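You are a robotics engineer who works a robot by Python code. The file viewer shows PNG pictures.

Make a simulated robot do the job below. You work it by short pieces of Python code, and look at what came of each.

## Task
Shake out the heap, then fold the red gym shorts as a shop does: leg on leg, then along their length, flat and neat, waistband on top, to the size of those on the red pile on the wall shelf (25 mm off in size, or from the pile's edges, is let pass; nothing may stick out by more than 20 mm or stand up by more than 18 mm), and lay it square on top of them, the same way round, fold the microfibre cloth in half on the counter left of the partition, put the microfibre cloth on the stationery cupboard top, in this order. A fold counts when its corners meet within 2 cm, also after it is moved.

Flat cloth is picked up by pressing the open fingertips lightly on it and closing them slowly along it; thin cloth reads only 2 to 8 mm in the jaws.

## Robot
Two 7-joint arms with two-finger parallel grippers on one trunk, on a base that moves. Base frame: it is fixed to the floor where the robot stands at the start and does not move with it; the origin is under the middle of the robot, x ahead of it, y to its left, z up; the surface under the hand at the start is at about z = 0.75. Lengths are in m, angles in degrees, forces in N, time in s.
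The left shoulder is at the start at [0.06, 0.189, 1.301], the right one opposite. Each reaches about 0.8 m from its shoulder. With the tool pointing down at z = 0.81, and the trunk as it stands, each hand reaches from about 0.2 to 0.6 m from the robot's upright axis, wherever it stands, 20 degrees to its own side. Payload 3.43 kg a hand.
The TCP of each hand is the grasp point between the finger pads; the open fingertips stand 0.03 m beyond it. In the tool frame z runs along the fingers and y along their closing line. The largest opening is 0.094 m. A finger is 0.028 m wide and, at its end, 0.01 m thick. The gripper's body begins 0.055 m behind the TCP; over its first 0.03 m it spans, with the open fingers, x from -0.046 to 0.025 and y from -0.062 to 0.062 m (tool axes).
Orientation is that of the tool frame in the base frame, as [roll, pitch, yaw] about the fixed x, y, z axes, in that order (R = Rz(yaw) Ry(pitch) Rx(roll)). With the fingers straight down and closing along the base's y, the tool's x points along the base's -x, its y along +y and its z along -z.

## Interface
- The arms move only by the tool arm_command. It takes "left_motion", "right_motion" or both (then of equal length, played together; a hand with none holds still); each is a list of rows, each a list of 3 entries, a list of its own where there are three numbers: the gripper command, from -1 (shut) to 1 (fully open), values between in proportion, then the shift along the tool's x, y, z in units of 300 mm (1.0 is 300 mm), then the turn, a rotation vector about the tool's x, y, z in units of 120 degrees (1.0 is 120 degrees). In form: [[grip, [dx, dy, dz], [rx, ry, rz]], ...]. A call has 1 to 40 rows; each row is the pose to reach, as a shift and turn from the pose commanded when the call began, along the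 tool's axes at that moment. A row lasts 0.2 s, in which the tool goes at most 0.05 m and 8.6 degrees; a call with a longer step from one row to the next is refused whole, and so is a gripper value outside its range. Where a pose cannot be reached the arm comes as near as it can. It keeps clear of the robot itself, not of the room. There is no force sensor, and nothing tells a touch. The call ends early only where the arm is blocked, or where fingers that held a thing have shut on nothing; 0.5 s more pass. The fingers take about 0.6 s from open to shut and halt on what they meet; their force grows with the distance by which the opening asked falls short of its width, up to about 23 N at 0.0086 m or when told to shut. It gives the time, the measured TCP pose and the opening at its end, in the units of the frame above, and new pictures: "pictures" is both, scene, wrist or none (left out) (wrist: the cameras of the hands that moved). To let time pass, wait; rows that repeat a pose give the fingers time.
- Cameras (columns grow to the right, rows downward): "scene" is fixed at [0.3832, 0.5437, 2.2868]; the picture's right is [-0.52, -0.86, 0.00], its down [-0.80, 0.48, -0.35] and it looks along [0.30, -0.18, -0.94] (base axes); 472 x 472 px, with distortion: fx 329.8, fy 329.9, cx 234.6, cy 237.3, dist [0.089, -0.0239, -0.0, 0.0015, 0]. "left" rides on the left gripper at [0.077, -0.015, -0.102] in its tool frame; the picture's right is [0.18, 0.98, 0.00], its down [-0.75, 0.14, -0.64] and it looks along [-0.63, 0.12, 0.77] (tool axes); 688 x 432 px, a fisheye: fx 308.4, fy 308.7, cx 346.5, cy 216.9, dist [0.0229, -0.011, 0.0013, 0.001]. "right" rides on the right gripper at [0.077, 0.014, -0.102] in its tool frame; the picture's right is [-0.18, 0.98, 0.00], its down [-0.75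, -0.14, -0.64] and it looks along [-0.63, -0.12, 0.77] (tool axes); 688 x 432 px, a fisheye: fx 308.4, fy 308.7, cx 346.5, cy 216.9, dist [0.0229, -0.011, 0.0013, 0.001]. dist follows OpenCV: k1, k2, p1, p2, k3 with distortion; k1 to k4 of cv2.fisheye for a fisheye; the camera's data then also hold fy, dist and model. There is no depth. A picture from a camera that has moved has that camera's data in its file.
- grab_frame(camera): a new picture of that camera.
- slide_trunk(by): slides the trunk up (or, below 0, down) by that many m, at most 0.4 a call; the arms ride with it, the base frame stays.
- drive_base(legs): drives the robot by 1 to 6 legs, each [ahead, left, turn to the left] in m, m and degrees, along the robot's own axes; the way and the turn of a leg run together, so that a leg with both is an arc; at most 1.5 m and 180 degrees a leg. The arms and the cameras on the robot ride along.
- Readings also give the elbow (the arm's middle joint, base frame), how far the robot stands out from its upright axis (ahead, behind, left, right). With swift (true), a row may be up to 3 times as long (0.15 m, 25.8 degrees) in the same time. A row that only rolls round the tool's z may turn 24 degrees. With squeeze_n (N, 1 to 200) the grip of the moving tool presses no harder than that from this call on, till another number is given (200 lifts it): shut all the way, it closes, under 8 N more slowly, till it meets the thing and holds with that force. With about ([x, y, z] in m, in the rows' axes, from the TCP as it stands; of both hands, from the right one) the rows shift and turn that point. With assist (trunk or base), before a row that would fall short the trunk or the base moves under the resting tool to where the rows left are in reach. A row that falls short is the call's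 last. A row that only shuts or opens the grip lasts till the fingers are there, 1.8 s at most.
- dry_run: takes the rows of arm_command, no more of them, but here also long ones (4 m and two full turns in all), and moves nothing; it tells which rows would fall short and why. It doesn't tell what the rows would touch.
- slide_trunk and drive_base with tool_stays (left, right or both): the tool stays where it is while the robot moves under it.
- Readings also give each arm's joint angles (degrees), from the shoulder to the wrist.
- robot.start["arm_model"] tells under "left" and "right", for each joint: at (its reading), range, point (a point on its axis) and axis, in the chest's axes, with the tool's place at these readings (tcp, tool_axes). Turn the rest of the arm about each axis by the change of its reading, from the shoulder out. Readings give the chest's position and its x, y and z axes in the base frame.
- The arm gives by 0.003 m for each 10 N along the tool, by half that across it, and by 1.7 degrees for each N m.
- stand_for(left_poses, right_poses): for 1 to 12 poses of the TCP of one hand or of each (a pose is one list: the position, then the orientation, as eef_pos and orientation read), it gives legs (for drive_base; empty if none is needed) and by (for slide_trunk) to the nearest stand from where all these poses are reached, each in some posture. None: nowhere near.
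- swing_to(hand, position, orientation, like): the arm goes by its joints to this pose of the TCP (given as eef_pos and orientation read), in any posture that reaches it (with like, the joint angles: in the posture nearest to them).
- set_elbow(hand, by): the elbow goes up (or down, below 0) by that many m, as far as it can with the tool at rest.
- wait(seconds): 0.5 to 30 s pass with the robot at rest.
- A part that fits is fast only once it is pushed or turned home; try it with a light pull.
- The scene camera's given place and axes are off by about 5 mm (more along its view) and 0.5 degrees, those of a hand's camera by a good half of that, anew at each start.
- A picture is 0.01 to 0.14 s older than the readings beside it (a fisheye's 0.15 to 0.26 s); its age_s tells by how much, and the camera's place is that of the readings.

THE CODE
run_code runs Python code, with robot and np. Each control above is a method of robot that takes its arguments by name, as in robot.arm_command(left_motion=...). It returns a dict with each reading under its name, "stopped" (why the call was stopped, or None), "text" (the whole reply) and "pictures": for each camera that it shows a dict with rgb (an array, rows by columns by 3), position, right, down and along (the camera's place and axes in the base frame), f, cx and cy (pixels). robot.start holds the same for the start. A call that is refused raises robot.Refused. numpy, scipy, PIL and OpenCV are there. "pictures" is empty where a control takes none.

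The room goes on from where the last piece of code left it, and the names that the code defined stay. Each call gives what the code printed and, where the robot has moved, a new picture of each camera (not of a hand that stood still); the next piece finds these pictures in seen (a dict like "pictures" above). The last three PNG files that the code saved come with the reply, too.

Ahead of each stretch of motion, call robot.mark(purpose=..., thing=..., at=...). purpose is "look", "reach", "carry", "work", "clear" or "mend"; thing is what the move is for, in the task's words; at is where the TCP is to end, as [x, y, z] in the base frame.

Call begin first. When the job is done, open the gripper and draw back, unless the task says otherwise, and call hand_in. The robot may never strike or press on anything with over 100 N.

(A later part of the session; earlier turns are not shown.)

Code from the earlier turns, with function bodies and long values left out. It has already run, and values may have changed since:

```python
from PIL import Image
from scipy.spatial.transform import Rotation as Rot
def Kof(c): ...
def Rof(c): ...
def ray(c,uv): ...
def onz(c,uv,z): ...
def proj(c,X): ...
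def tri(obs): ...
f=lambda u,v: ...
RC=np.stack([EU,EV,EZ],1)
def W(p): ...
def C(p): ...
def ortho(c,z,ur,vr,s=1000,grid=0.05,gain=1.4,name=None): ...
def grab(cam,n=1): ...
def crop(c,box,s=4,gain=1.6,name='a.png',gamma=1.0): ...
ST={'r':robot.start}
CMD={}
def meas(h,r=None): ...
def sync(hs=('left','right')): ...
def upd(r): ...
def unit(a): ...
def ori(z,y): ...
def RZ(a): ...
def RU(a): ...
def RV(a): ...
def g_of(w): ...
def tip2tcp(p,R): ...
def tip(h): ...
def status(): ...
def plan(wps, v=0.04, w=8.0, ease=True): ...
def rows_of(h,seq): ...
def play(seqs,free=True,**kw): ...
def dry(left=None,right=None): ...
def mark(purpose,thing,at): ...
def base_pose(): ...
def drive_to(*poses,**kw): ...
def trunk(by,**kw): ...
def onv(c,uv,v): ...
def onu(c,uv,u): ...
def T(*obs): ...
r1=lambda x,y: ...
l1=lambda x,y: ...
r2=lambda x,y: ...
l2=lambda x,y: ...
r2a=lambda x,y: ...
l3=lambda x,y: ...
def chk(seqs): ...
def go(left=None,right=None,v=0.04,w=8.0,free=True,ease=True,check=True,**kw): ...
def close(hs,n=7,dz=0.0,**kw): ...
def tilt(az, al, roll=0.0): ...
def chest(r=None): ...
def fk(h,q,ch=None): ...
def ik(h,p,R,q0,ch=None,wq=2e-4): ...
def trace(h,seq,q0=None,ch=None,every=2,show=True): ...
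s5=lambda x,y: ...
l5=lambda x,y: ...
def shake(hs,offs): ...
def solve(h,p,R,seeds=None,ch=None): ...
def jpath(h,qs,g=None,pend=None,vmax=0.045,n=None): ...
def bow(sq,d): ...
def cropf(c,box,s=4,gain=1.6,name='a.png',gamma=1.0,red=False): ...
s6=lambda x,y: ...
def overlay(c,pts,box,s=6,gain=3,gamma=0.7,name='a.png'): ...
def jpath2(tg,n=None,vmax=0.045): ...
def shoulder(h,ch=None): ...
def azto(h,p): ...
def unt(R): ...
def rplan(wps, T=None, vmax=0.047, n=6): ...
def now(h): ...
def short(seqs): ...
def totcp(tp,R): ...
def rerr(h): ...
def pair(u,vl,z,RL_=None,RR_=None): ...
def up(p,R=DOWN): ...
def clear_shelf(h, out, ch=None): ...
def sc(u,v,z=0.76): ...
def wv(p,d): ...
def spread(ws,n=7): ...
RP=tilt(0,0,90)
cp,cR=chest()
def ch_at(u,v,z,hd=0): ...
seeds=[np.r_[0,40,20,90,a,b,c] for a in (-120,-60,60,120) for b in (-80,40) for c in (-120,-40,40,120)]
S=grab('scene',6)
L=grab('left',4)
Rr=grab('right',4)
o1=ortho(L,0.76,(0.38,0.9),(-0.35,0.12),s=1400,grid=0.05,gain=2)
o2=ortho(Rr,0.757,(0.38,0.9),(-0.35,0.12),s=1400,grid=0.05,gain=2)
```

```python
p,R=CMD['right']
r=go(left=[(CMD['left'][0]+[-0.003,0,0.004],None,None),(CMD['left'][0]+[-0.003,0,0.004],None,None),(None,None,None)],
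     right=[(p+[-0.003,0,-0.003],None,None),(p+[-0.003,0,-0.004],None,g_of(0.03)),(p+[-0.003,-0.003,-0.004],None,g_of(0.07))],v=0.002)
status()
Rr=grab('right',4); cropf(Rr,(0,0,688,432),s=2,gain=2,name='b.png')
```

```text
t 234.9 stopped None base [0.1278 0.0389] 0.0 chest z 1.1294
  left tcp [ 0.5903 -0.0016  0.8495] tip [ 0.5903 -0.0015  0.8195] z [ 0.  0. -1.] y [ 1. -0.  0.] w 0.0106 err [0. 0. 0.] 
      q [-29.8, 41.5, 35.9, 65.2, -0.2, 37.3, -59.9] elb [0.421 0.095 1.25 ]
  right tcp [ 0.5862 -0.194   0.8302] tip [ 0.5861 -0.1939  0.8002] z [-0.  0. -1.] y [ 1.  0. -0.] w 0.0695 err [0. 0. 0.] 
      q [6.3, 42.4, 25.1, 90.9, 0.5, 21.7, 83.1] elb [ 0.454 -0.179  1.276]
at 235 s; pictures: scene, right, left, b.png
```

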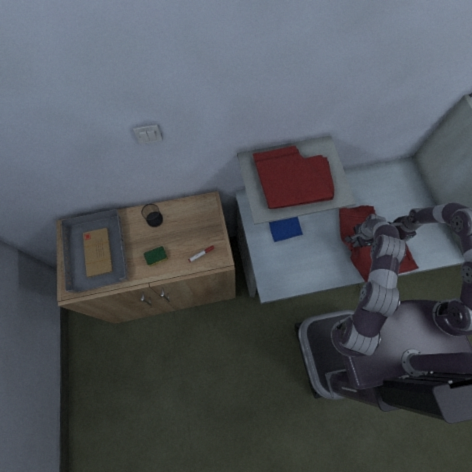

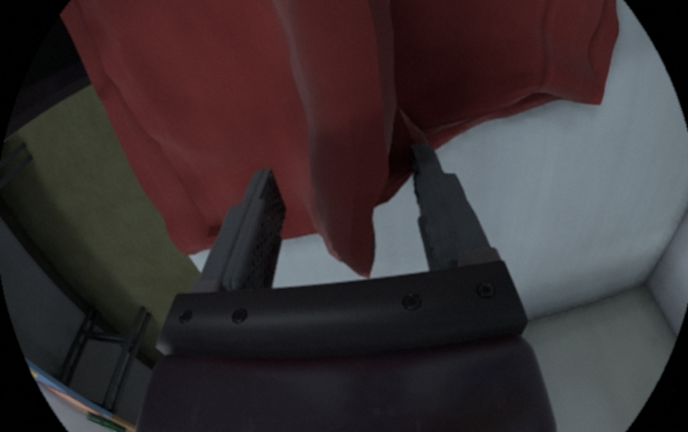

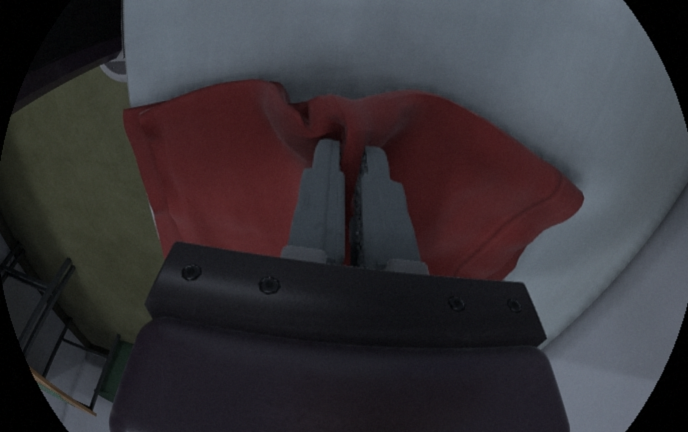

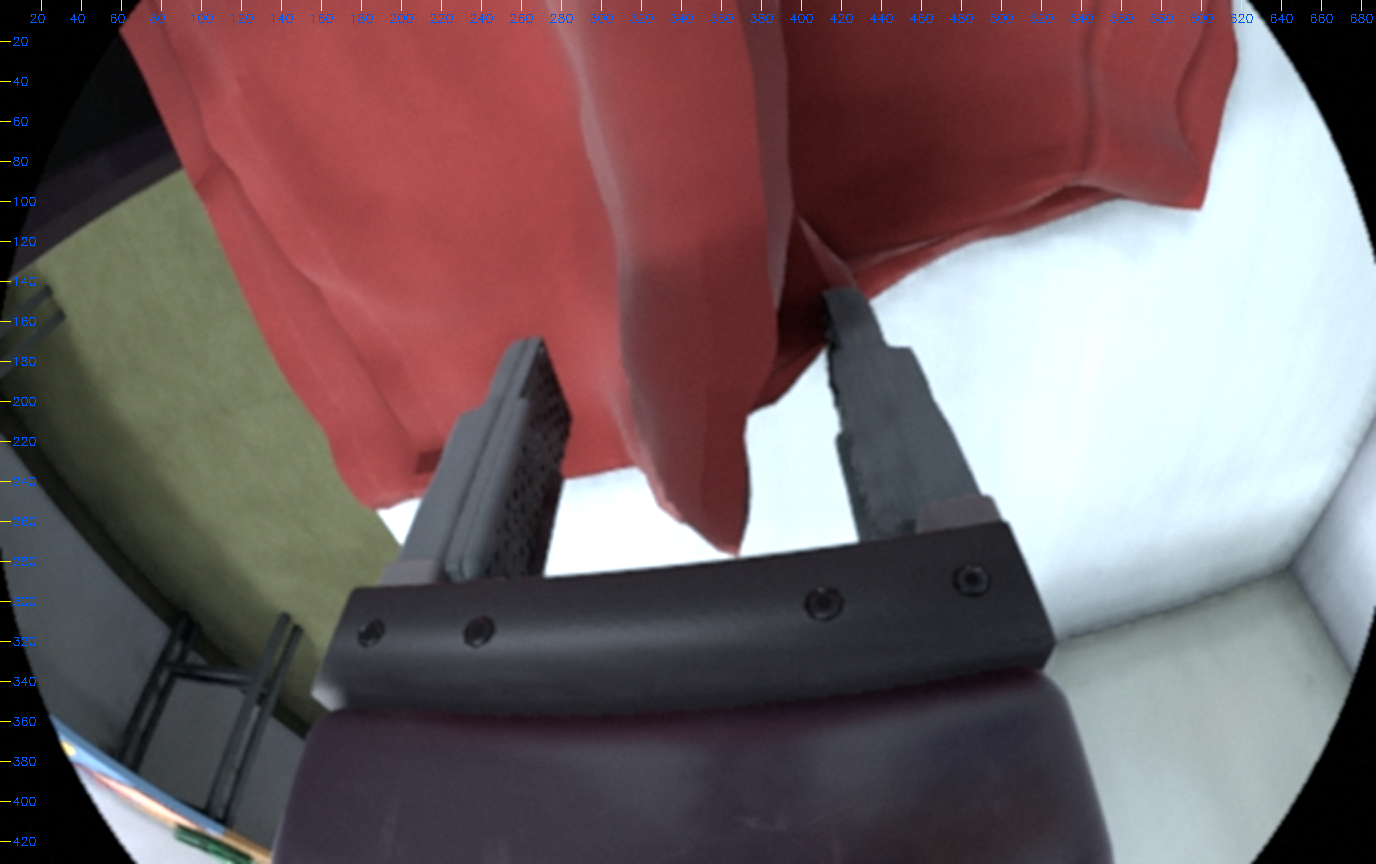

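```python
def side(ft,az,el,ro,w):
    R=tilt(az,90-el,ro); return np.array(ft,float)+R[:,1]*(w/2+0.005)-0.03*R[:,2],R
def hull(p,R):
    pts=[[x,y,z] for x in (-0.046,0.025) for y in (-0.062,0.062) for z in (-0.055,-0.085)]+[[0.10,y,z] for y in (-0.01,0.04) for z in (-0.09,-0.13)]
    return p+np.array(pts)@R.T
p1,R1=side((0.585,-0.275,0.795),62,42,135,0.08)
print(p1,R1.round(2),'wrist',p1-0.205*R1[:,2],'hull min',hull(p1,R1).min(0))
qs=solve('right',p1,R1,seeds); print([q.round(0) for q in qs])
pA=up((0.586,-0.27,0.835),RP); qA,_,_=ik('right',pA,RP,ST['r']['right_joint angles']); print(qA.round(0))
for s_ in np.linspace(0,1,9):
    pts,R=fk('right',qA+(qs[0]-qA)*s_); print(round(s_,2),'tip',(pts[-1]+0.03*R[:,2]).round(3),'wr',pts[5].round(3),'elb',pts[3].round(2),'hull',hull(pts[-1],R).min(0).round(3))
```

```text
[ 0.6126 -0.2908  0.8387] [[-0.4   0.85  0.35]
 [ 0.75  0.09  0.66]
 [ 0.53  0.53 -0.67]] wrist [ 0.5411 -0.4253  0.9759] hull min [ 0.5186 -0.3864  0.8188]
[array([  38.,   64.,   11.,   81., -118.,  -56.,  164.])]
[17. 40. 22. 90.  0. 27. 73.]
0.0 tip [ 0.586 -0.27   0.835] wr [ 0.586 -0.27   1.07 ] elb [ 0.44 -0.22  1.29] hull [ 0.524 -0.316  0.92 ]
0.12 tip [ 0.62  -0.321  0.829] wr [ 0.585 -0.29   1.059] elb [ 0.44 -0.24  1.28] hull [ 0.541 -0.356  0.9  ]
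0.25 tip [ 0.656 -0.354  0.829] wr [ 0.583 -0.31   1.048] elb [ 0.44 -0.25  1.27] hull [ 0.56  -0.386  0.885]
0.38 tip [ 0.688 -0.368  0.832] wr [ 0.58  -0.33   1.037] elb [ 0.44 -0.27  1.26] hull [ 0.58  -0.405  0.873]
0.5 tip [ 0.71  -0.364  0.833] wr [ 0.575 -0.35   1.025] elb [ 0.44 -0.28  1.25] hull [ 0.591 -0.412  0.865]
0.62 tip [ 0.716 -0.346  0.832] wr [ 0.568 -0.369  1.013] elb [ 0.44 -0.3   1.24] hull [ 0.592 -0.411  0.858]
0.75 tip [ 0.705 -0.32   0.828] wr [ 0.56  -0.389  1.001] elb [ 0.44 -0.31  1.23] hull [ 0.572 -0.404  0.843]
0.88 tip [ 0.673 -0.293  0.823] wr [ 0.551 -0.407  0.989] elb [ 0.43 -0.32  1.22] hull [ 0.546 -0.394  0.829]
1.0 tip [ 0.623 -0.271  0.819] wr [ 0.541 -0.425  0.976] elb [ 0.43 -0.34  1.21] hull [ 0.519 -0.386  0.819]
at 235 s; pictures: none, as the robot has not moved
```

```python
def swing(h,p,R,like=None):
    kw={} if like is None else {'like':[float(x) for x in like]}
    r=upd(robot.swing_to(hand=h,position=[float(x) for x in W(p)],orientation=[float(x) for x in Rot.from_matrix(RC@R).as_euler('xyz',degrees=True)],**kw)); sync([h]); return r
p1,R1=side((0.585,-0.272,0.795),60,43,125,0.08)
qs=solve('right',p1,R1,seeds); print([q.round(0) for q in qs],'wrist',p1-0.205*R1[:,2])
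mark('mend','red gym shorts',p1)
r=go(right=[(up((0.586,-0.235,0.808),RP),RP,g_of(0.075)),(pA,RP,g_of(0.08))],v=0.03)
r=swing('right',p1,R1,qs[0]); status()
Rr=grab('right',4); cropf(Rr,(0,0,688,432),s=2,gain=2,name='b.png')
```

```text
[array([ 37.,  63.,   7.,  88.,  65.,  53., -28.]), array([  37.,   61.,   12.,   85., -115.,  -53.,  152.])] wrist [ 0.534  -0.412   0.9822]
t 238.5 stopped None base [0.1278 0.0389] 0.0 chest z 1.1295
  left tcp [ 0.5903 -0.0016  0.8495] tip [ 0.5904 -0.0016  0.8195] z [ 0.  0. -1.] y [ 1. -0.  0.] w 0.0106 err [ 0.     -0.0001  0.    ] 
      q [-29.7, 41.4, 35.9, 65.3, -0.1, 37.2, -60.0] elb [0.421 0.095 1.25 ]
  right tcp [ 0.609  -0.2814  0.8423] tip [ 0.6201 -0.2623  0.822 ] z [ 0.37  0.64 -0.68] y [0.77 0.19 0.6 ] w 0.0798 err [0. 0. 0.] 
      q [37.2, 51.6, 31.0, 72.7, 63.5, 54.7, -24.7] elb [ 0.416 -0.322  1.214]
at 238 s; pictures: scene, right, b.png
```

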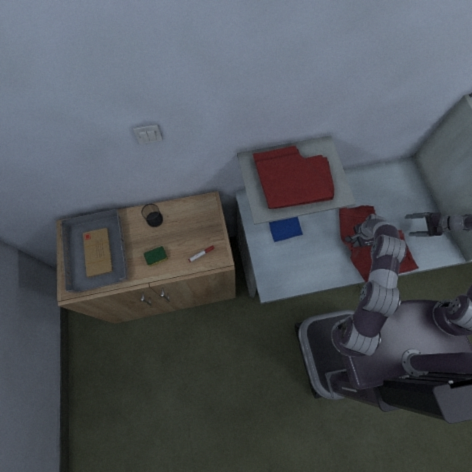

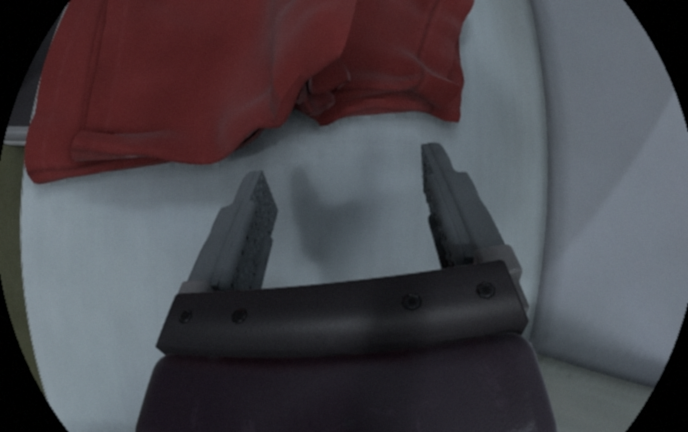

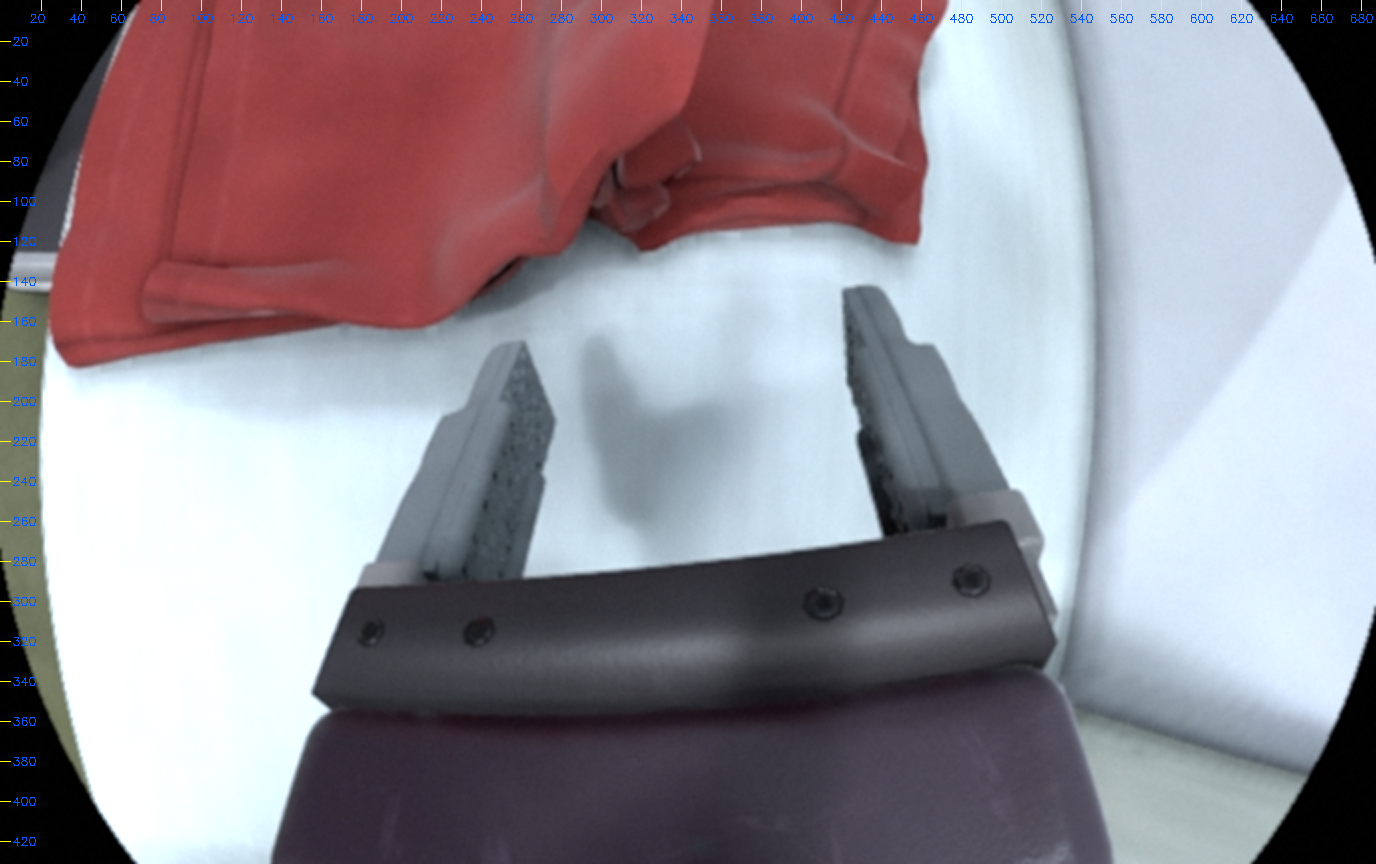

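```python
R40=grab('right',8); S=grab('scene',8); L=grab('left',4)
cropf(R40,(170,20,400,190),s=6,gain=3.0,gamma=0.8,name='a.png')
ortho(R40,0.752,(0.40,0.82),(-0.32,-0.08),s=2500,grid=0.02,gain=2.2,name='b.png')
ortho(S,0.78,(0.38,0.85),(-0.35,0.1),s=2000,gain=1.8,name='c.png')
print(C(R40['position']))
```

```text
[ 0.5427 -0.2854  0.9525]
at 238 s; pictures: a.png, b.png, c.png
```

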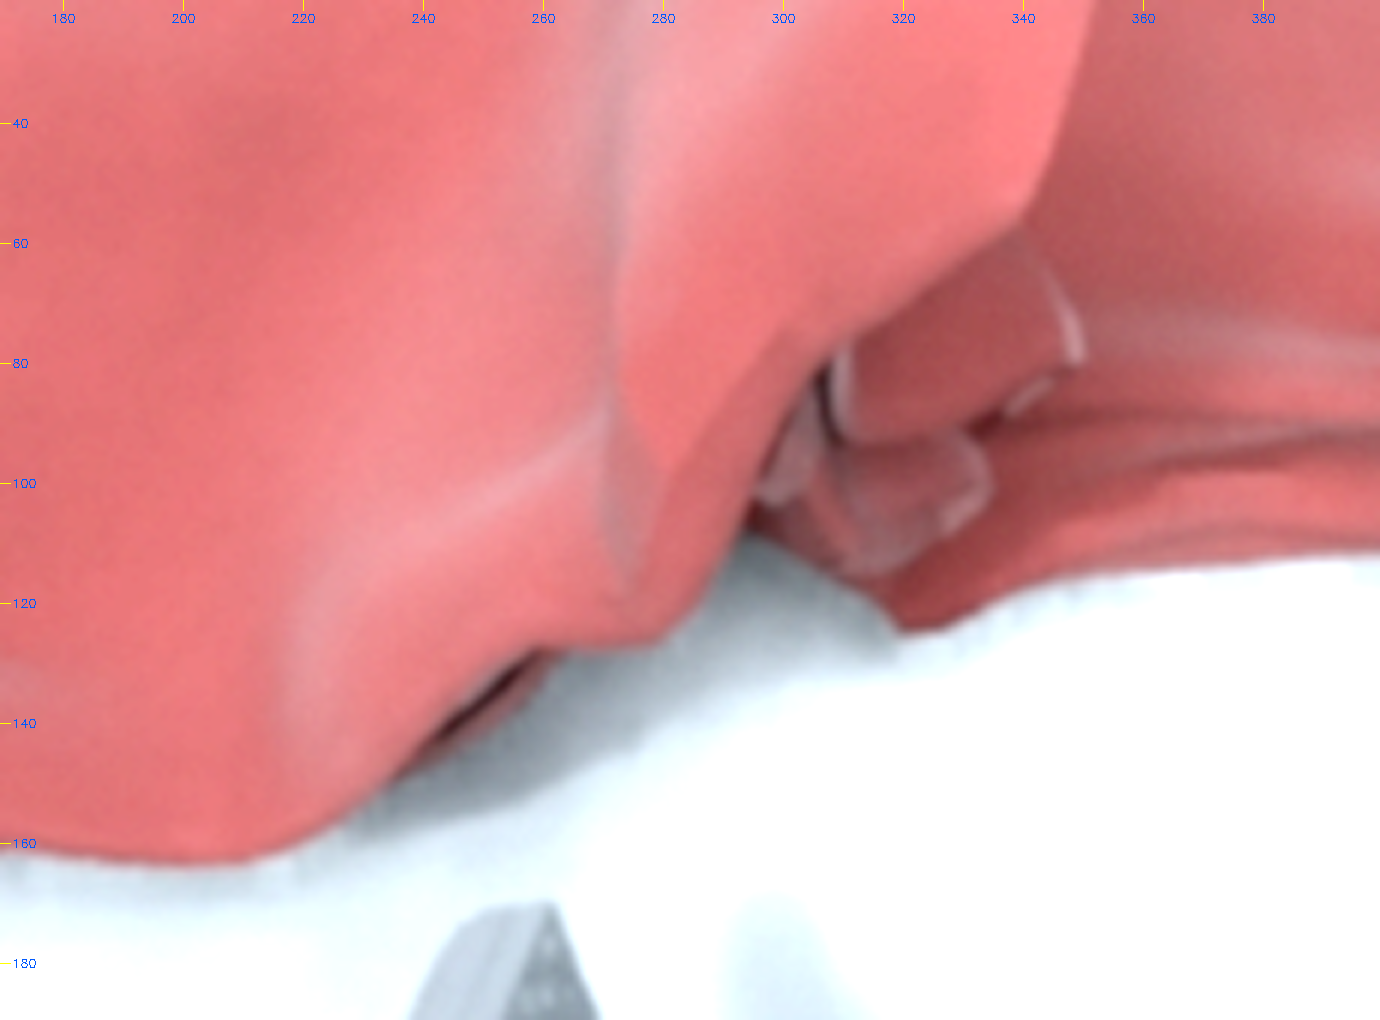

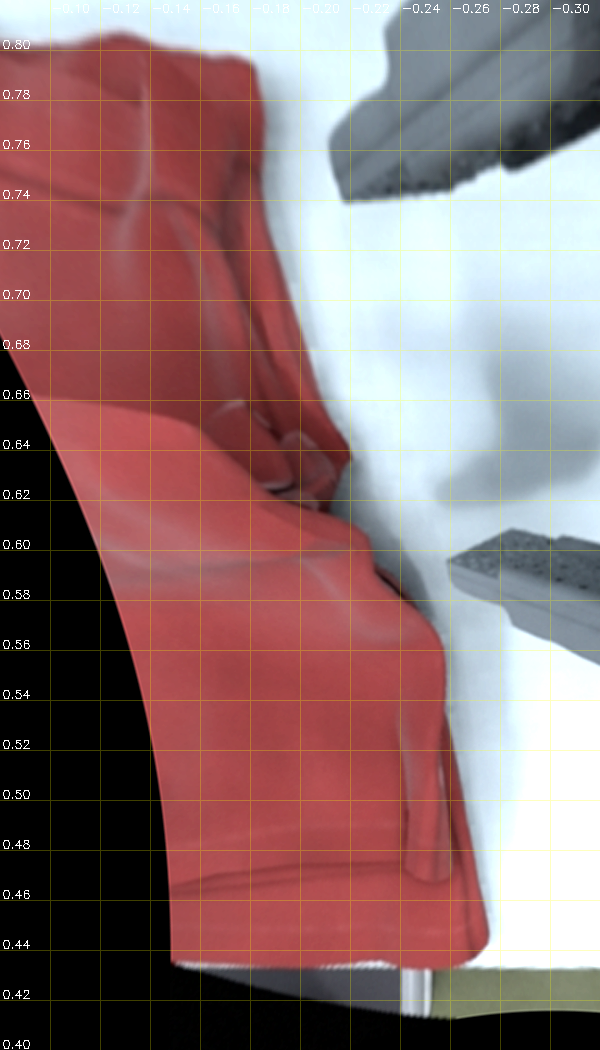

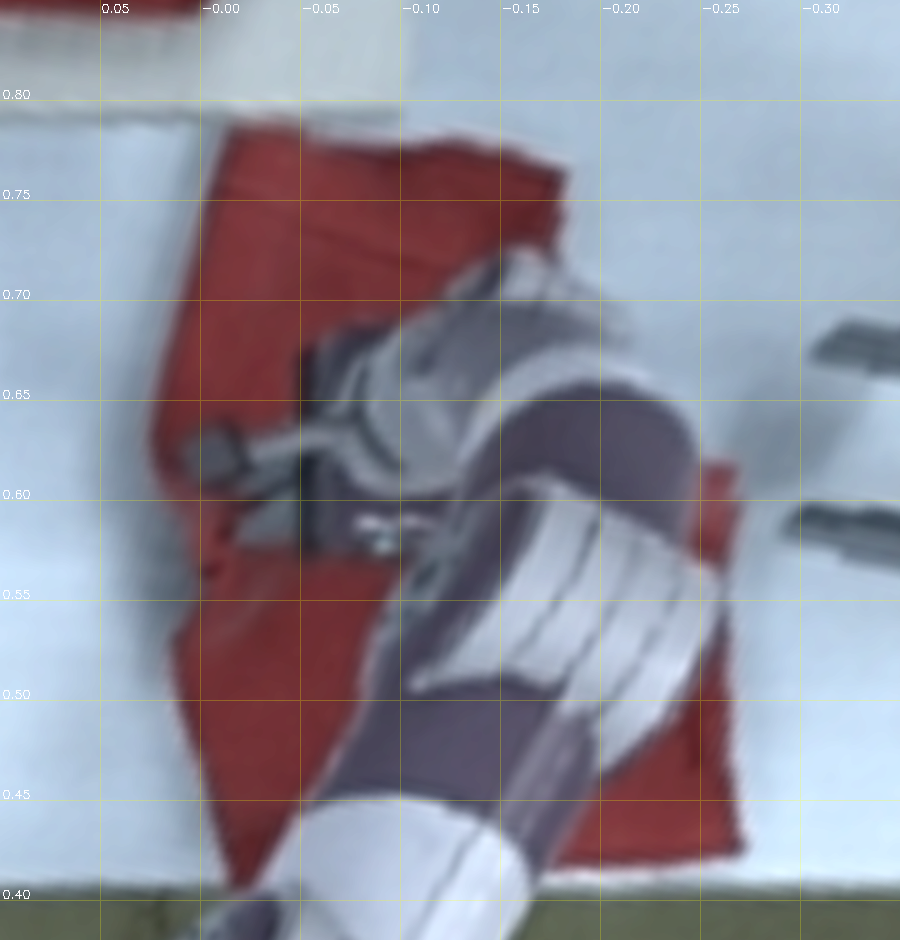

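```python
def simj(h,qa,qb,n=7):
    for s_ in np.linspace(0,1,n):
        pts,R=fk(h,np.array(qa)+(np.array(qb)-qa)*s_); t_=pts[-1]+0.03*R[:,2]
        H=np.vstack([hull(pts[-1],R),t_+0.055*R[:,1],t_-0.055*R[:,1]])
        print(round(s_,2),'tip',t_.round(3),'wr',pts[5].round(3),'min',H.min(0).round(3),'max',H.max(0).round(3))
q0=np.array(ST['r']['right_joint angles'])
p2,R2=side((0.58,-0.275,0.785),45,22,108,0.08)
q2=[q for q in solve('right',p2,R2,seeds) if q[5]<0][0]; print(q2.round(0),p2-0.205*R2[:,2])
qm=np.array([20,40,20,92,-20,-8,62.])
simj('right',q0,qm); print(); simj('right',qm,q2)
```

```text
[ 47.  66.  19.  87. -95. -69. 117.] [ 0.4471 -0.4276  0.9127]
0.0 tip [ 0.619 -0.262  0.824] wr [ 0.532 -0.411  0.983] min [ 0.501 -0.381  0.79 ] max [ 0.662 -0.251  0.998]
0.17 tip [ 0.594 -0.276  0.801] wr [ 0.544 -0.393  0.999] min [ 0.505 -0.389  0.779] max [ 0.651 -0.243  0.989]
0.33 tip [ 0.585 -0.304  0.793] wr [ 0.555 -0.374  1.015] min [ 0.504 -0.401  0.78 ] max [ 0.649 -0.237  0.976]
0.5 tip [ 0.596 -0.333  0.799] wr [ 0.563 -0.355  1.031] min [ 0.514 -0.41   0.79 ] max [ 0.658 -0.237  0.967]
0.67 tip [ 0.625 -0.353  0.819] wr [ 0.57  -0.334  1.047] min [ 0.533 -0.413  0.809] max [ 0.678 -0.233  0.965]
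0.83 tip [ 0.666 -0.353  0.849] wr [ 0.575 -0.314  1.062] min [ 0.559 -0.407  0.834] max [ 0.713 -0.221  0.985]
1.0 tip [ 0.71  -0.329  0.886] wr [ 0.579 -0.292  1.078] min [ 0.578 -0.386  0.863] max [ 0.752 -0.199  1.025]

0.0 tip [ 0.71  -0.329  0.886] wr [ 0.579 -0.292  1.078] min [ 0.578 -0.386  0.863] max [ 0.752 -0.199  1.025]
0.17 tip [ 0.717 -0.349  0.872] wr [ 0.565 -0.322  1.05 ] min [ 0.573 -0.41   0.844] max [ 0.755 -0.225  1.01 ]
0.33 tip [ 0.716 -0.353  0.858] wr [ 0.548 -0.349  1.022] min [ 0.561 -0.423  0.824] max [ 0.749 -0.244  0.993]
0.5 tip [ 0.704 -0.345  0.843] wr [ 0.527 -0.374  0.994] min [ 0.54  -0.428  0.804] max [ 0.734 -0.253  0.974]
0.67 tip [ 0.681 -0.326  0.831] wr [ 0.503 -0.396  0.967] min [ 0.511 -0.423  0.786] max [ 0.707 -0.259  0.953]
0.83 tip [ 0.647 -0.301  0.824] wr [ 0.476 -0.414  0.939] min [ 0.474 -0.408  0.776] max [ 0.671 -0.265  0.944]
1.0 tip [ 0.601 -0.273  0.825] wr [ 0.447 -0.427  0.913] min [ 0.432 -0.386  0.776] max [ 0.627 -0.272  0.949]
at 238 s; pictures: none, as the robot has not moved
```

```python
p2,R2=side((0.58,-0.275,0.785),43,23,108,0.08)
q2=[q for q in solve('right',p2,R2,seeds) if q[5]<0][0]; print(q2.round(0),p2-0.205*R2[:,2])
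qm=np.array([24,37,20,90,-22,-10,62.]); pm,Rm=fk('right',qm); pm=pm[-1]
r=go(right=[(CMD['right'][0]+[0,0.003,0.03],None,None)],v=0.02)
r=swing('right',pm,Rm,qm); print(r['stopped'],r['right_joint angles'])
assert r['right_joint angles'][5]<0
simj('right',np.array(r['right_joint angles']),q2,5)
r=swing('right',p2,R2,q2); status()
R41=grab('right',8); cropf(R41,(0,0,688,432),s=2,gain=2,name='b.png')
```

```text
[ 47.  64.  20.  89. -93. -67. 116.] [ 0.4435 -0.4213  0.9162]
None [23.9, 37.6, 18.0, 91.8, -19.5, -10.3, 59.6]
0.0 tip [ 0.725 -0.373  0.933] wr [ 0.575 -0.321  1.107] min [ 0.589 -0.424  0.908] max [ 0.765 -0.234  1.07 ]
0.25 tip [ 0.724 -0.386  0.9  ] wr [ 0.553 -0.357  1.058] min [ 0.574 -0.447  0.867] max [ 0.759 -0.261  1.034]
0.5 tip [ 0.706 -0.368  0.864] wr [ 0.522 -0.386  1.009] min [ 0.542 -0.446  0.824] max [ 0.735 -0.27   0.994]
0.75 tip [ 0.666 -0.326  0.835] wr [ 0.485 -0.408  0.962] min [ 0.494 -0.425  0.789] max [ 0.691 -0.267  0.952]
1.0 tip [ 0.602 -0.273  0.824] wr [ 0.443 -0.421  0.916] min [ 0.433 -0.383  0.776] max [ 0.628 -0.27   0.95 ]
t 243.2 stopped None base [0.1278 0.0389] 0.0 chest z 1.1295
  left tcp [ 0.5904 -0.0015  0.8494] tip [ 0.5904 -0.0015  0.8194] z [ 0.  0. -1.] y [ 1. -0.  0.] w 0.0106 err [ 0.0001  0.     -0.0001] 
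      q [-29.7, 41.5, 35.9, 65.2, -0.1, 37.3, -60.1] elb [0.421 0.095 1.25 ]
  right tcp [ 0.5814 -0.2921  0.8361] tip [ 0.6017 -0.2733  0.8244] z [ 0.67  0.63 -0.39] y [0.48 0.03 0.87] w 0.0798 err [0. 0. 0.] 
      q [46.7, 66.2, 15.2, 92.7, -92.3, -67.0, 114.4] elb [ 0.398 -0.373  1.183]
at 243 s; pictures: scene, right, b.png
```

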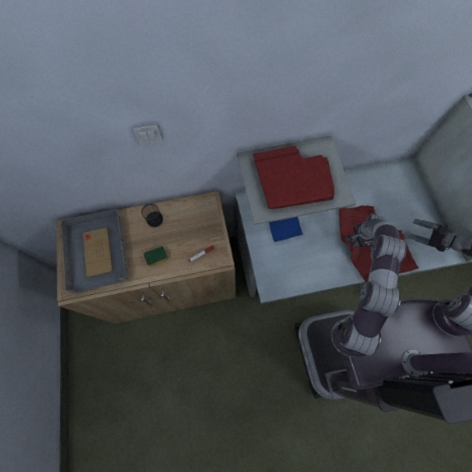

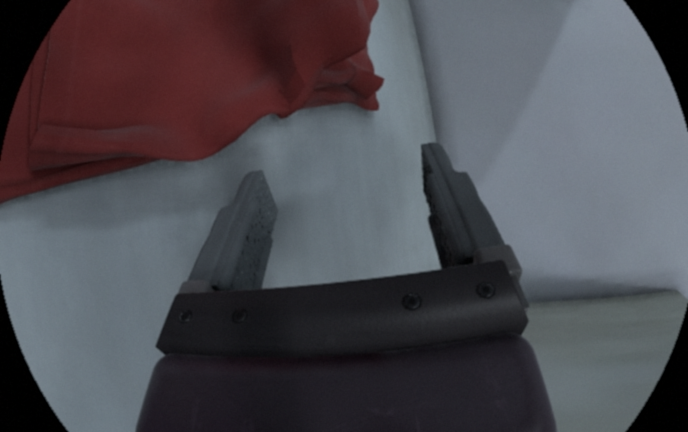

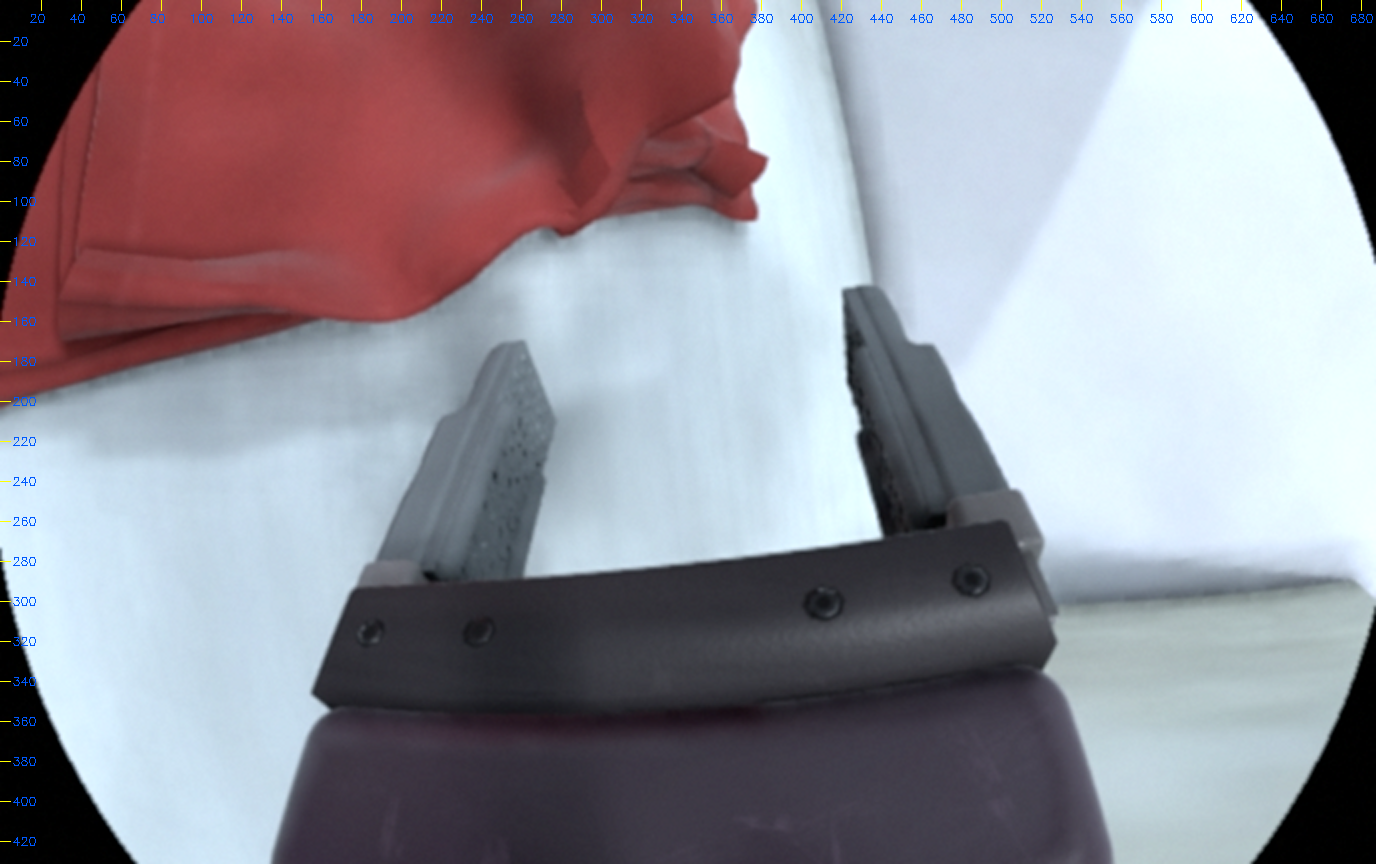

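```python
cropf(R41,(170,20,400,190),s=6,gain=2.6,gamma=0.9,name='a.png')
print(C(R41['position']))
for a,b in [((278,126),(284,117)),((258,128),(268,114)),((210,162),(197,159)),((340,55),(362,48)),((310,76),(322,67)),((280,98),(303,84)),((457,121),(377,109)),((72,158),(30,168))]:
    print(a,b,T((R40,a),(R41,b)))
```

```text
[ 0.4764 -0.2953  0.9105]
(278, 126) (284, 117) (array([ 0.5921, -0.2389,  0.7934]), [0.0002, 0.0002])
(258, 128) (268, 114) (array([ 0.5806, -0.2404,  0.7934]), [0.0011, 0.0011])
(210, 162) (197, 159) (array([ 0.5609, -0.2552,  0.7498]), [0.0008, 0.0008])
(340, 55) (362, 48) (array([ 0.6014, -0.2145,  0.8424]), [0.0005, 0.0005])
(310, 76) (322, 67) (array([ 0.598 , -0.2171,  0.8188]), [0.0002, 0.0002])
(280, 98) (303, 84) (array([ 0.5844, -0.2307,  0.8162]), [0.0007, 0.0007])
(457, 121) (377, 109) (array([ 0.8132, -0.1711,  0.7354]), [0.0014, 0.0014])
(72, 158) (30, 168) (array([ 0.4672, -0.2582,  0.7459]), [0.0004, 0.0004])
at 243 s; pictures: a.png
```

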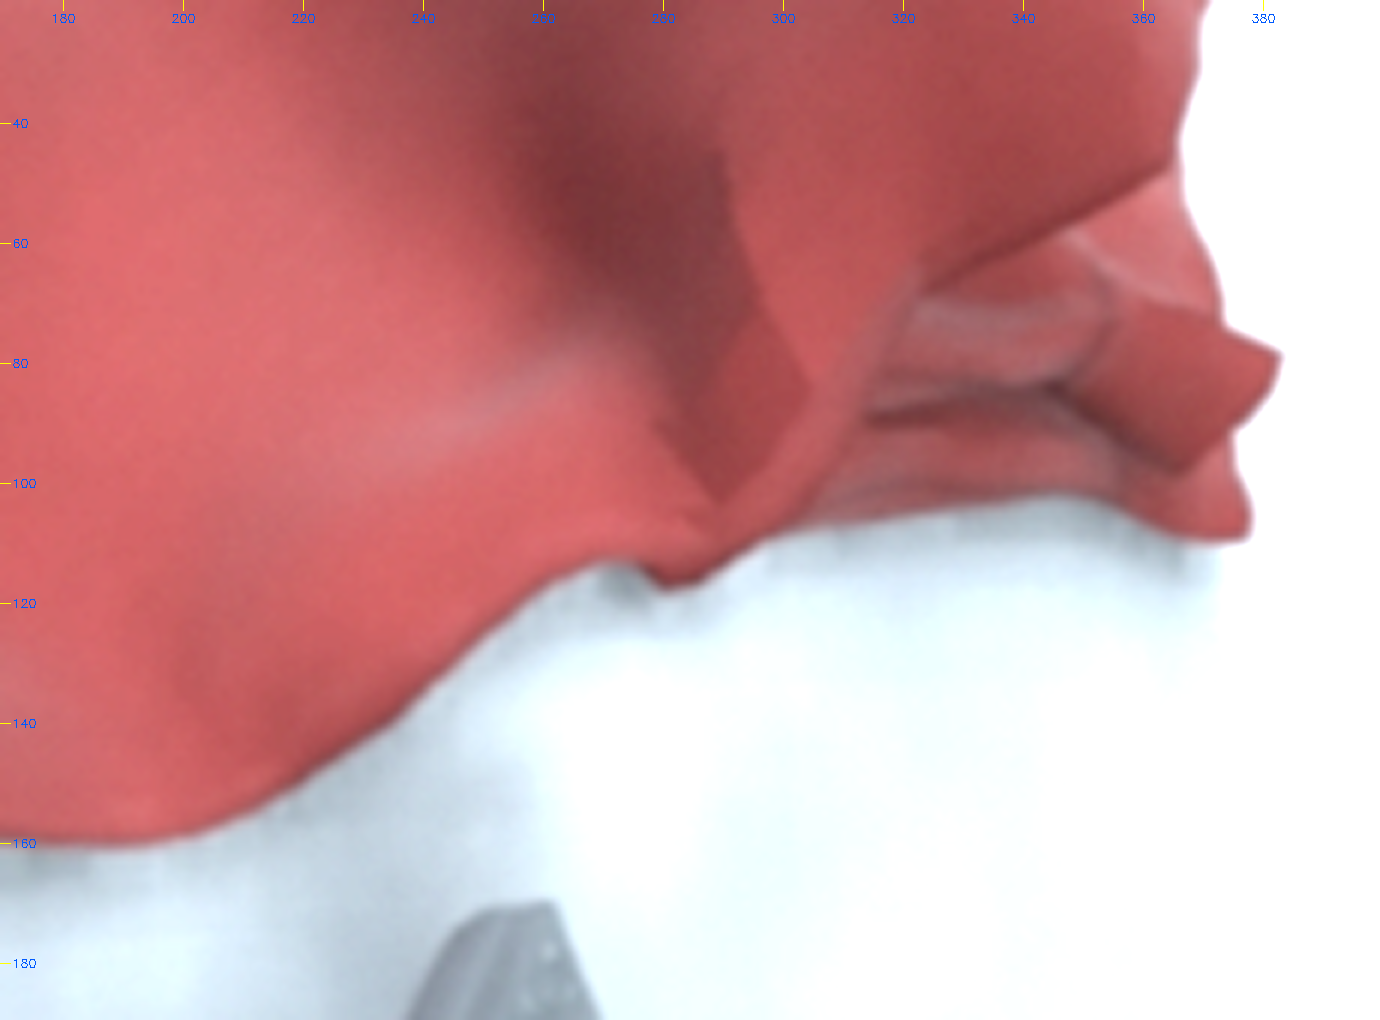

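```python
WO=0.094
p3,R3=side((0.592,-0.262,0.769),78,35,124,WO)
pmid,Rmid=side((0.586,-0.272,0.783),60,32,116,WO)
s=plan({'right':[(pmid,Rmid,1.0),(p3,R3,1.0)]},v=0.02,w=6)
print(short(s)); o=trace('right',s['right'],every=2)
print(np.min([hull(p,R).min(0) for p,R,g in s['right']],0), min(fk('right',q)[0][5][1] for q,_,_ in o))
```

```text
[]
0 [ 46.  67.  14.  91. -95. -66. 118.] err 0.000 0.0 elb [ 0.4  -0.37  1.18] wr [ 0.45 -0.42  0.92]
2 [  41.   69.    8.   84. -110.  -64.  136.] err 0.000 0.0 elb [ 0.42 -0.35  1.19] wr [ 0.51 -0.43  0.95]
4 [  36.   77.    2.   72. -125.  -69.  152.] err 0.000 0.0 elb [ 0.44 -0.34  1.16] wr [ 0.57 -0.43  0.94]
5 [  35.   79.    1.   69. -127.  -71.  154.] err 0.000 0.0 elb [ 0.45 -0.33  1.15] wr [ 0.59 -0.43  0.94]
[ 0.4391 -0.3883  0.7899] -0.43627860756841735
at 243 s; pictures: scene
```

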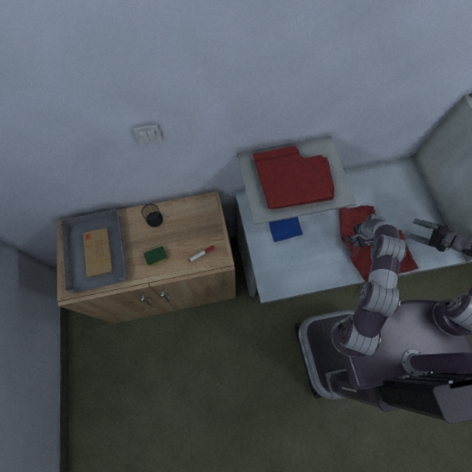

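```python
p3,R3=side((0.593,-0.255,0.769),78,39,124,WO)
pmid,Rmid=side((0.588,-0.266,0.783),60,35,116,WO)
s=plan({'right':[(pmid,Rmid,1.0),(p3,R3,1.0)]},v=0.02,w=6)
o=trace('right',s['right'],show=False); wv=min(fk('right',q)[0][5][1] for q,_,_ in o); print(short(s),wv)
assert wv>-0.424 and not short(s)
r=play(s); status()
R42=grab('right',8); cropf(R42,(0,0,688,432),s=2,gain=2,name='b.png'); cropf(R42,(170,40,400,230),s=6,gain=2.6,gamma=0.9,name='a.png'); print(C(R42['position']))
```

```text
[] -0.42329429664571716
t 244.7 stopped None base [0.1278 0.0389] 0.0 chest z 1.1295
  left tcp [ 0.5902 -0.0017  0.8495] tip [ 0.5903 -0.0016  0.8195] z [ 0.  0. -1.] y [ 1. -0.  0.] w 0.0106 err [-0.0001 -0.0001  0.    ] 
      q [-29.8, 41.4, 35.9, 65.3, -0.1, 37.2, -60.0] elb [0.421 0.095 1.25 ]
  right tcp [ 0.6217 -0.2579  0.8211] tip [ 0.6265 -0.2351  0.8022] z [ 0.16  0.76 -0.63] y [0.66 0.4  0.64] w 0.0927 err [0. 0. 0.] 
      q [33.3, 75.2, 1.8, 74.0, -127.5, -65.5, 153.7] elb [ 0.453 -0.324  1.172]
[ 0.5579 -0.2894  0.9282]
at 245 s; pictures: scene, right, b.png, a.png
```

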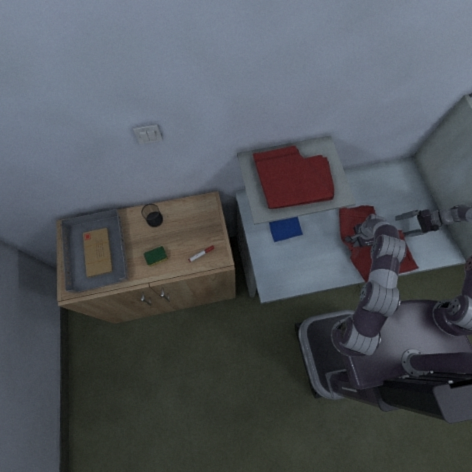

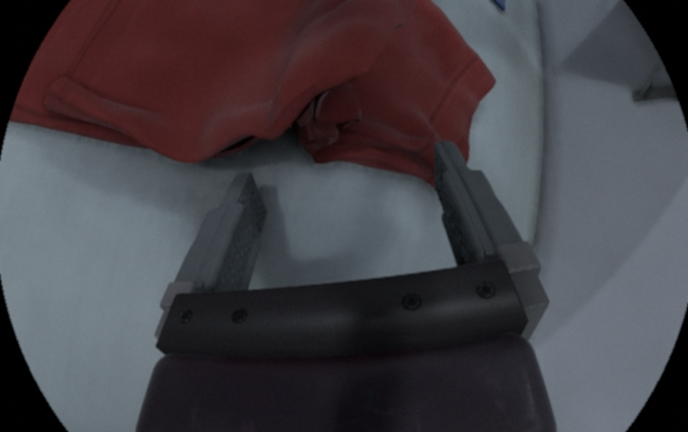

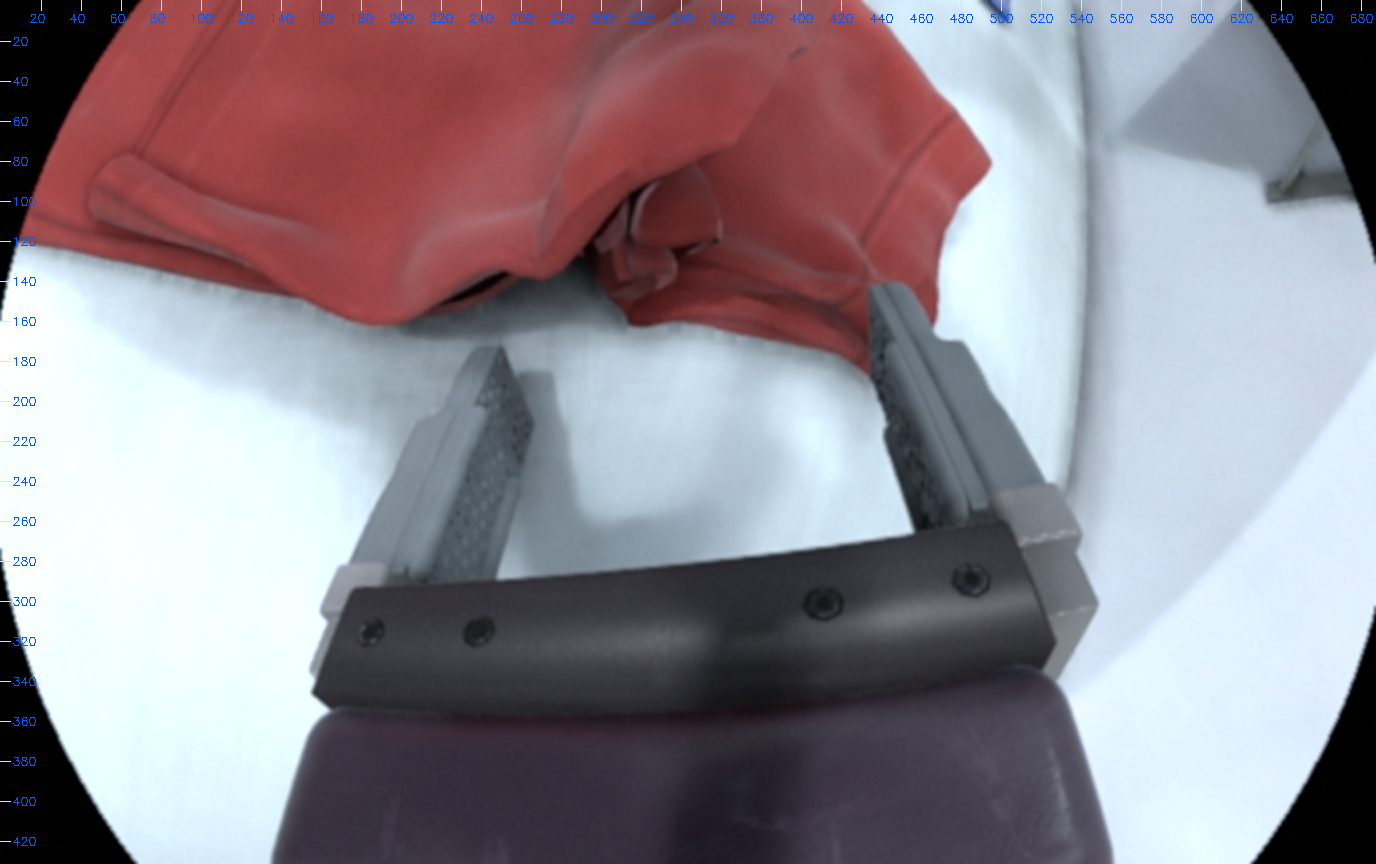

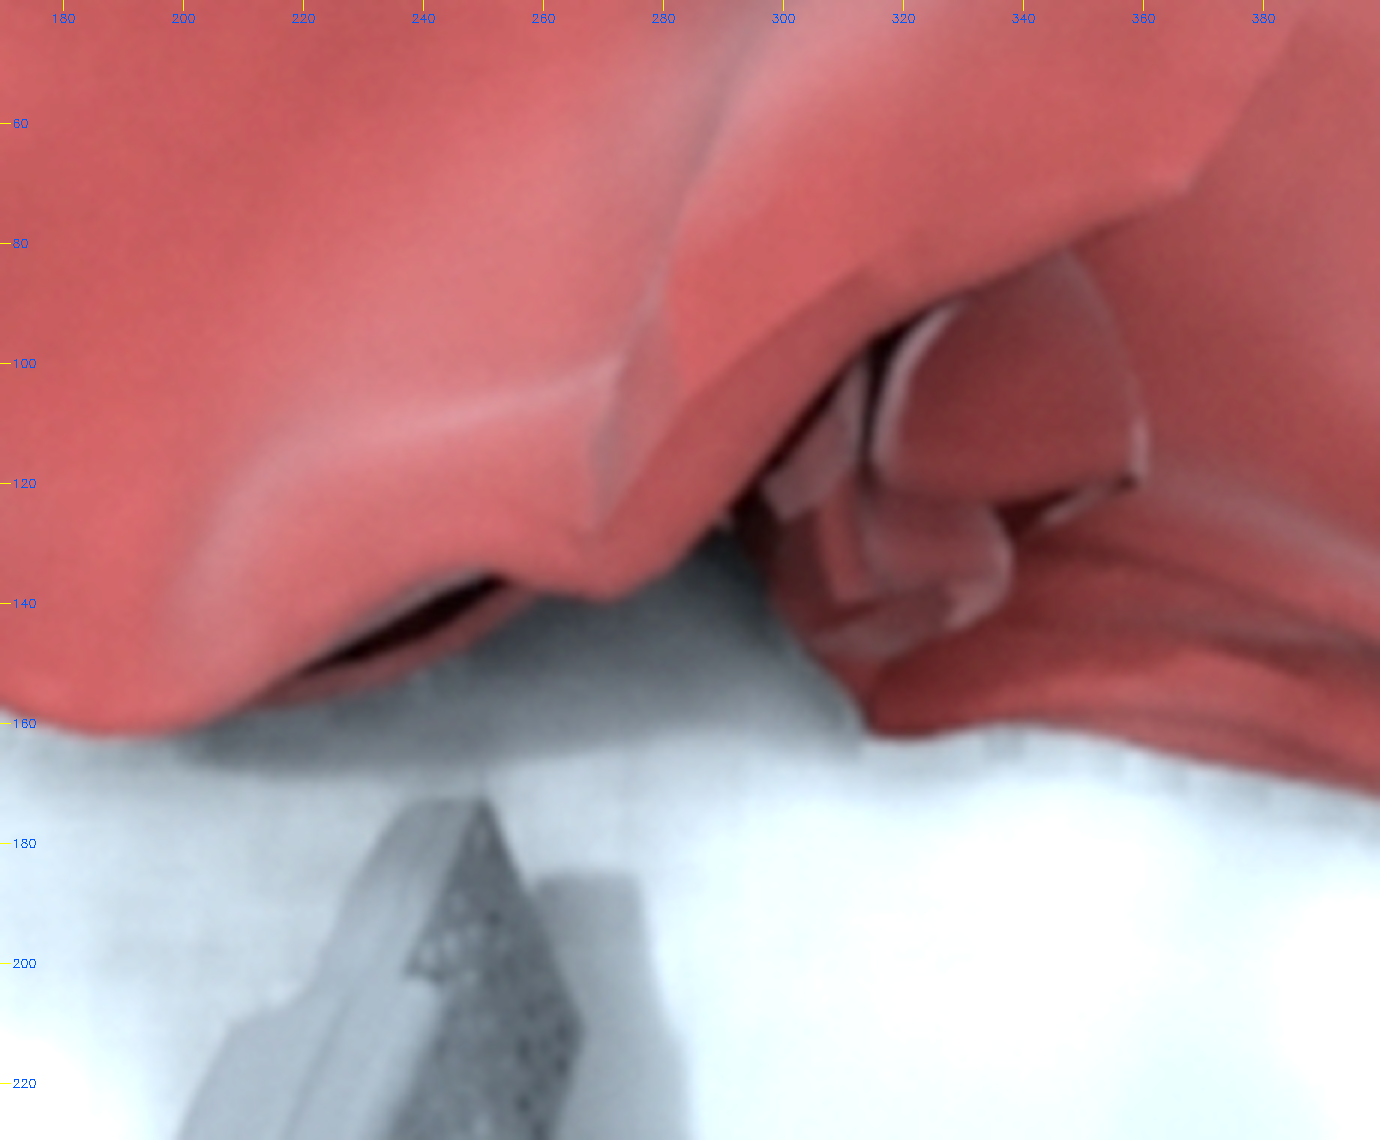

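```python
for a,b in [((270,139),(284,117)),((366,70),(362,48)),((252,135),(268,114)),((282,105),(303,84))]: print(T((R42,a),(R41,b)))
for a,b in [((270,139),(278,126)),((366,70),(340,55)),((315,161),(321,124)),((298,125),(297,102)),((310,148),(314,114)),((259,139),(262,129))]: print('x',T((R42,a),(R40,b)))
for px in [(200,162),(300,140),(312,160),(288,129),(275,186)]: print(px,C(onz(R42,px,0.750)).round(3))
for v in (-0.235,-0.24,-0.245): print(v,[onv(R42,px,v).round(3) for px in [(225,156),(242,150),(258,140)]])
```

```text
(array([ 0.5861, -0.2406,  0.7997]), [0.0014, 0.0014])
(array([ 0.5977, -0.2156,  0.845 ]), [0.0009, 0.0009])
(array([ 0.5785, -0.24  ,  0.7957]), [0.0003, 0.0003])
(array([ 0.5806, -0.232 ,  0.8196]), [0.0002, 0.0002])
x (array([ 0.5804, -0.2497,  0.8286]), [0.0009, 0.0009])
x (array([ 0.5929, -0.2247,  0.857 ]), [0.0008, 0.0008])
x (array([ 0.609 , -0.2397,  0.8079]), [0.0025, 0.0025])
x (array([ 0.5932, -0.2316,  0.8132]), [0.0016, 0.0016])
x (array([ 0.6051, -0.2346,  0.8066]), [0.0026, 0.0026])
x (array([ 0.5785, -0.247 ,  0.8135]), [0.0005, 0.0005])
(200, 162) [[ 0.564 -0.251  0.75 ]]
(300, 140) [[ 0.616 -0.211  0.75 ]]
(312, 160) [[ 0.628 -0.219  0.75 ]]
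(288, 129) [[ 0.605 -0.208  0.75 ]]
(275, 186) [[ 0.611 -0.245  0.75 ]]
-0.235 [array([[ 0.578, -0.235,  0.725]]), array([[ 0.583, -0.235,  0.753]]), array([[ 0.585, -0.235,  0.781]])]
-0.24 [array([[ 0.576, -0.24 ,  0.744]]), array([[ 0.581, -0.24 ,  0.77 ]]), array([[ 0.582, -0.24 ,  0.794]])]
-0.245 [array([[ 0.574, -0.245,  0.762]]), array([[ 0.579, -0.245,  0.786]]), array([[ 0.58 , -0.245,  0.808]])]
at 245 s; pictures: none, as the robot has not moved
```

```python
wp=[side((0.594,-0.235,0.766),80,33,124,WO),side((0.594,-0.212,0.766),83,27,124,WO),side((0.594,-0.185,0.768),86,20,124,WO)]
s=plan({'right':[(p,R,1.0) for p,R in wp]},v=0.01,w=3)
o=trace('right',s['right'],every=3); wv=min(fk('right',q)[0][5][1] for q,_,_ in o); hz=np.min([hull(p,R).min(0) for p,R,g in s['right']],0); print(short(s),wv,hz)
assert wv>-0.425 and not short(s) and hz[2]>0.765
r=play(s,free=False); status()
Rr=grab('right',6); cropf(Rr,(0,0,688,432),s=2,gain=2,name='b.png')
```

```text
0 [  33.   76.    2.   73. -127.  -67.  154.] err 0.000 0.0 elb [ 0.45 -0.32  1.17] wr [ 0.59 -0.41  0.95]
3 [  32.   83.    1.   67. -124.  -77.  151.] err 0.000 0.0 elb [ 0.46 -0.32  1.13] wr [ 0.6  -0.4   0.91]
6 [  30.   88.   -0.   62. -122.  -85.  151.] err 0.000 0.0 elb [ 0.47 -0.31  1.11] wr [ 0.61 -0.39  0.89]
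[] -0.41337558581361616 [ 0.5208 -0.3676  0.7651]
t 246.4 stopped None base [0.1278 0.0389] 0.0 chest z 1.1295
  left tcp [ 0.5903 -0.0016  0.8494] tip [ 0.5904 -0.0016  0.8194] z [ 0.  0. -1.] y [ 1. -0.  0.] w 0.0106 err [ 0.     -0.0001 -0.0001] 
      q [-29.8, 41.4, 35.9, 65.3, -0.1, 37.2, -60.0] elb [0.421 0.095 1.25 ]
  right tcp [ 0.622  -0.1999  0.8188] tip [ 0.6241 -0.1718  0.8085] z [ 0.07  0.94 -0.34] y [0.58 0.24 0.78] w 0.0927 err [-0.0001  0.0005  0.    ] 
      q [29.9, 87.2, 0.5, 62.8, -121.8, -84.4, 150.1] elb [ 0.465 -0.309  1.109]
at 247 s; pictures: scene, right, b.png
```

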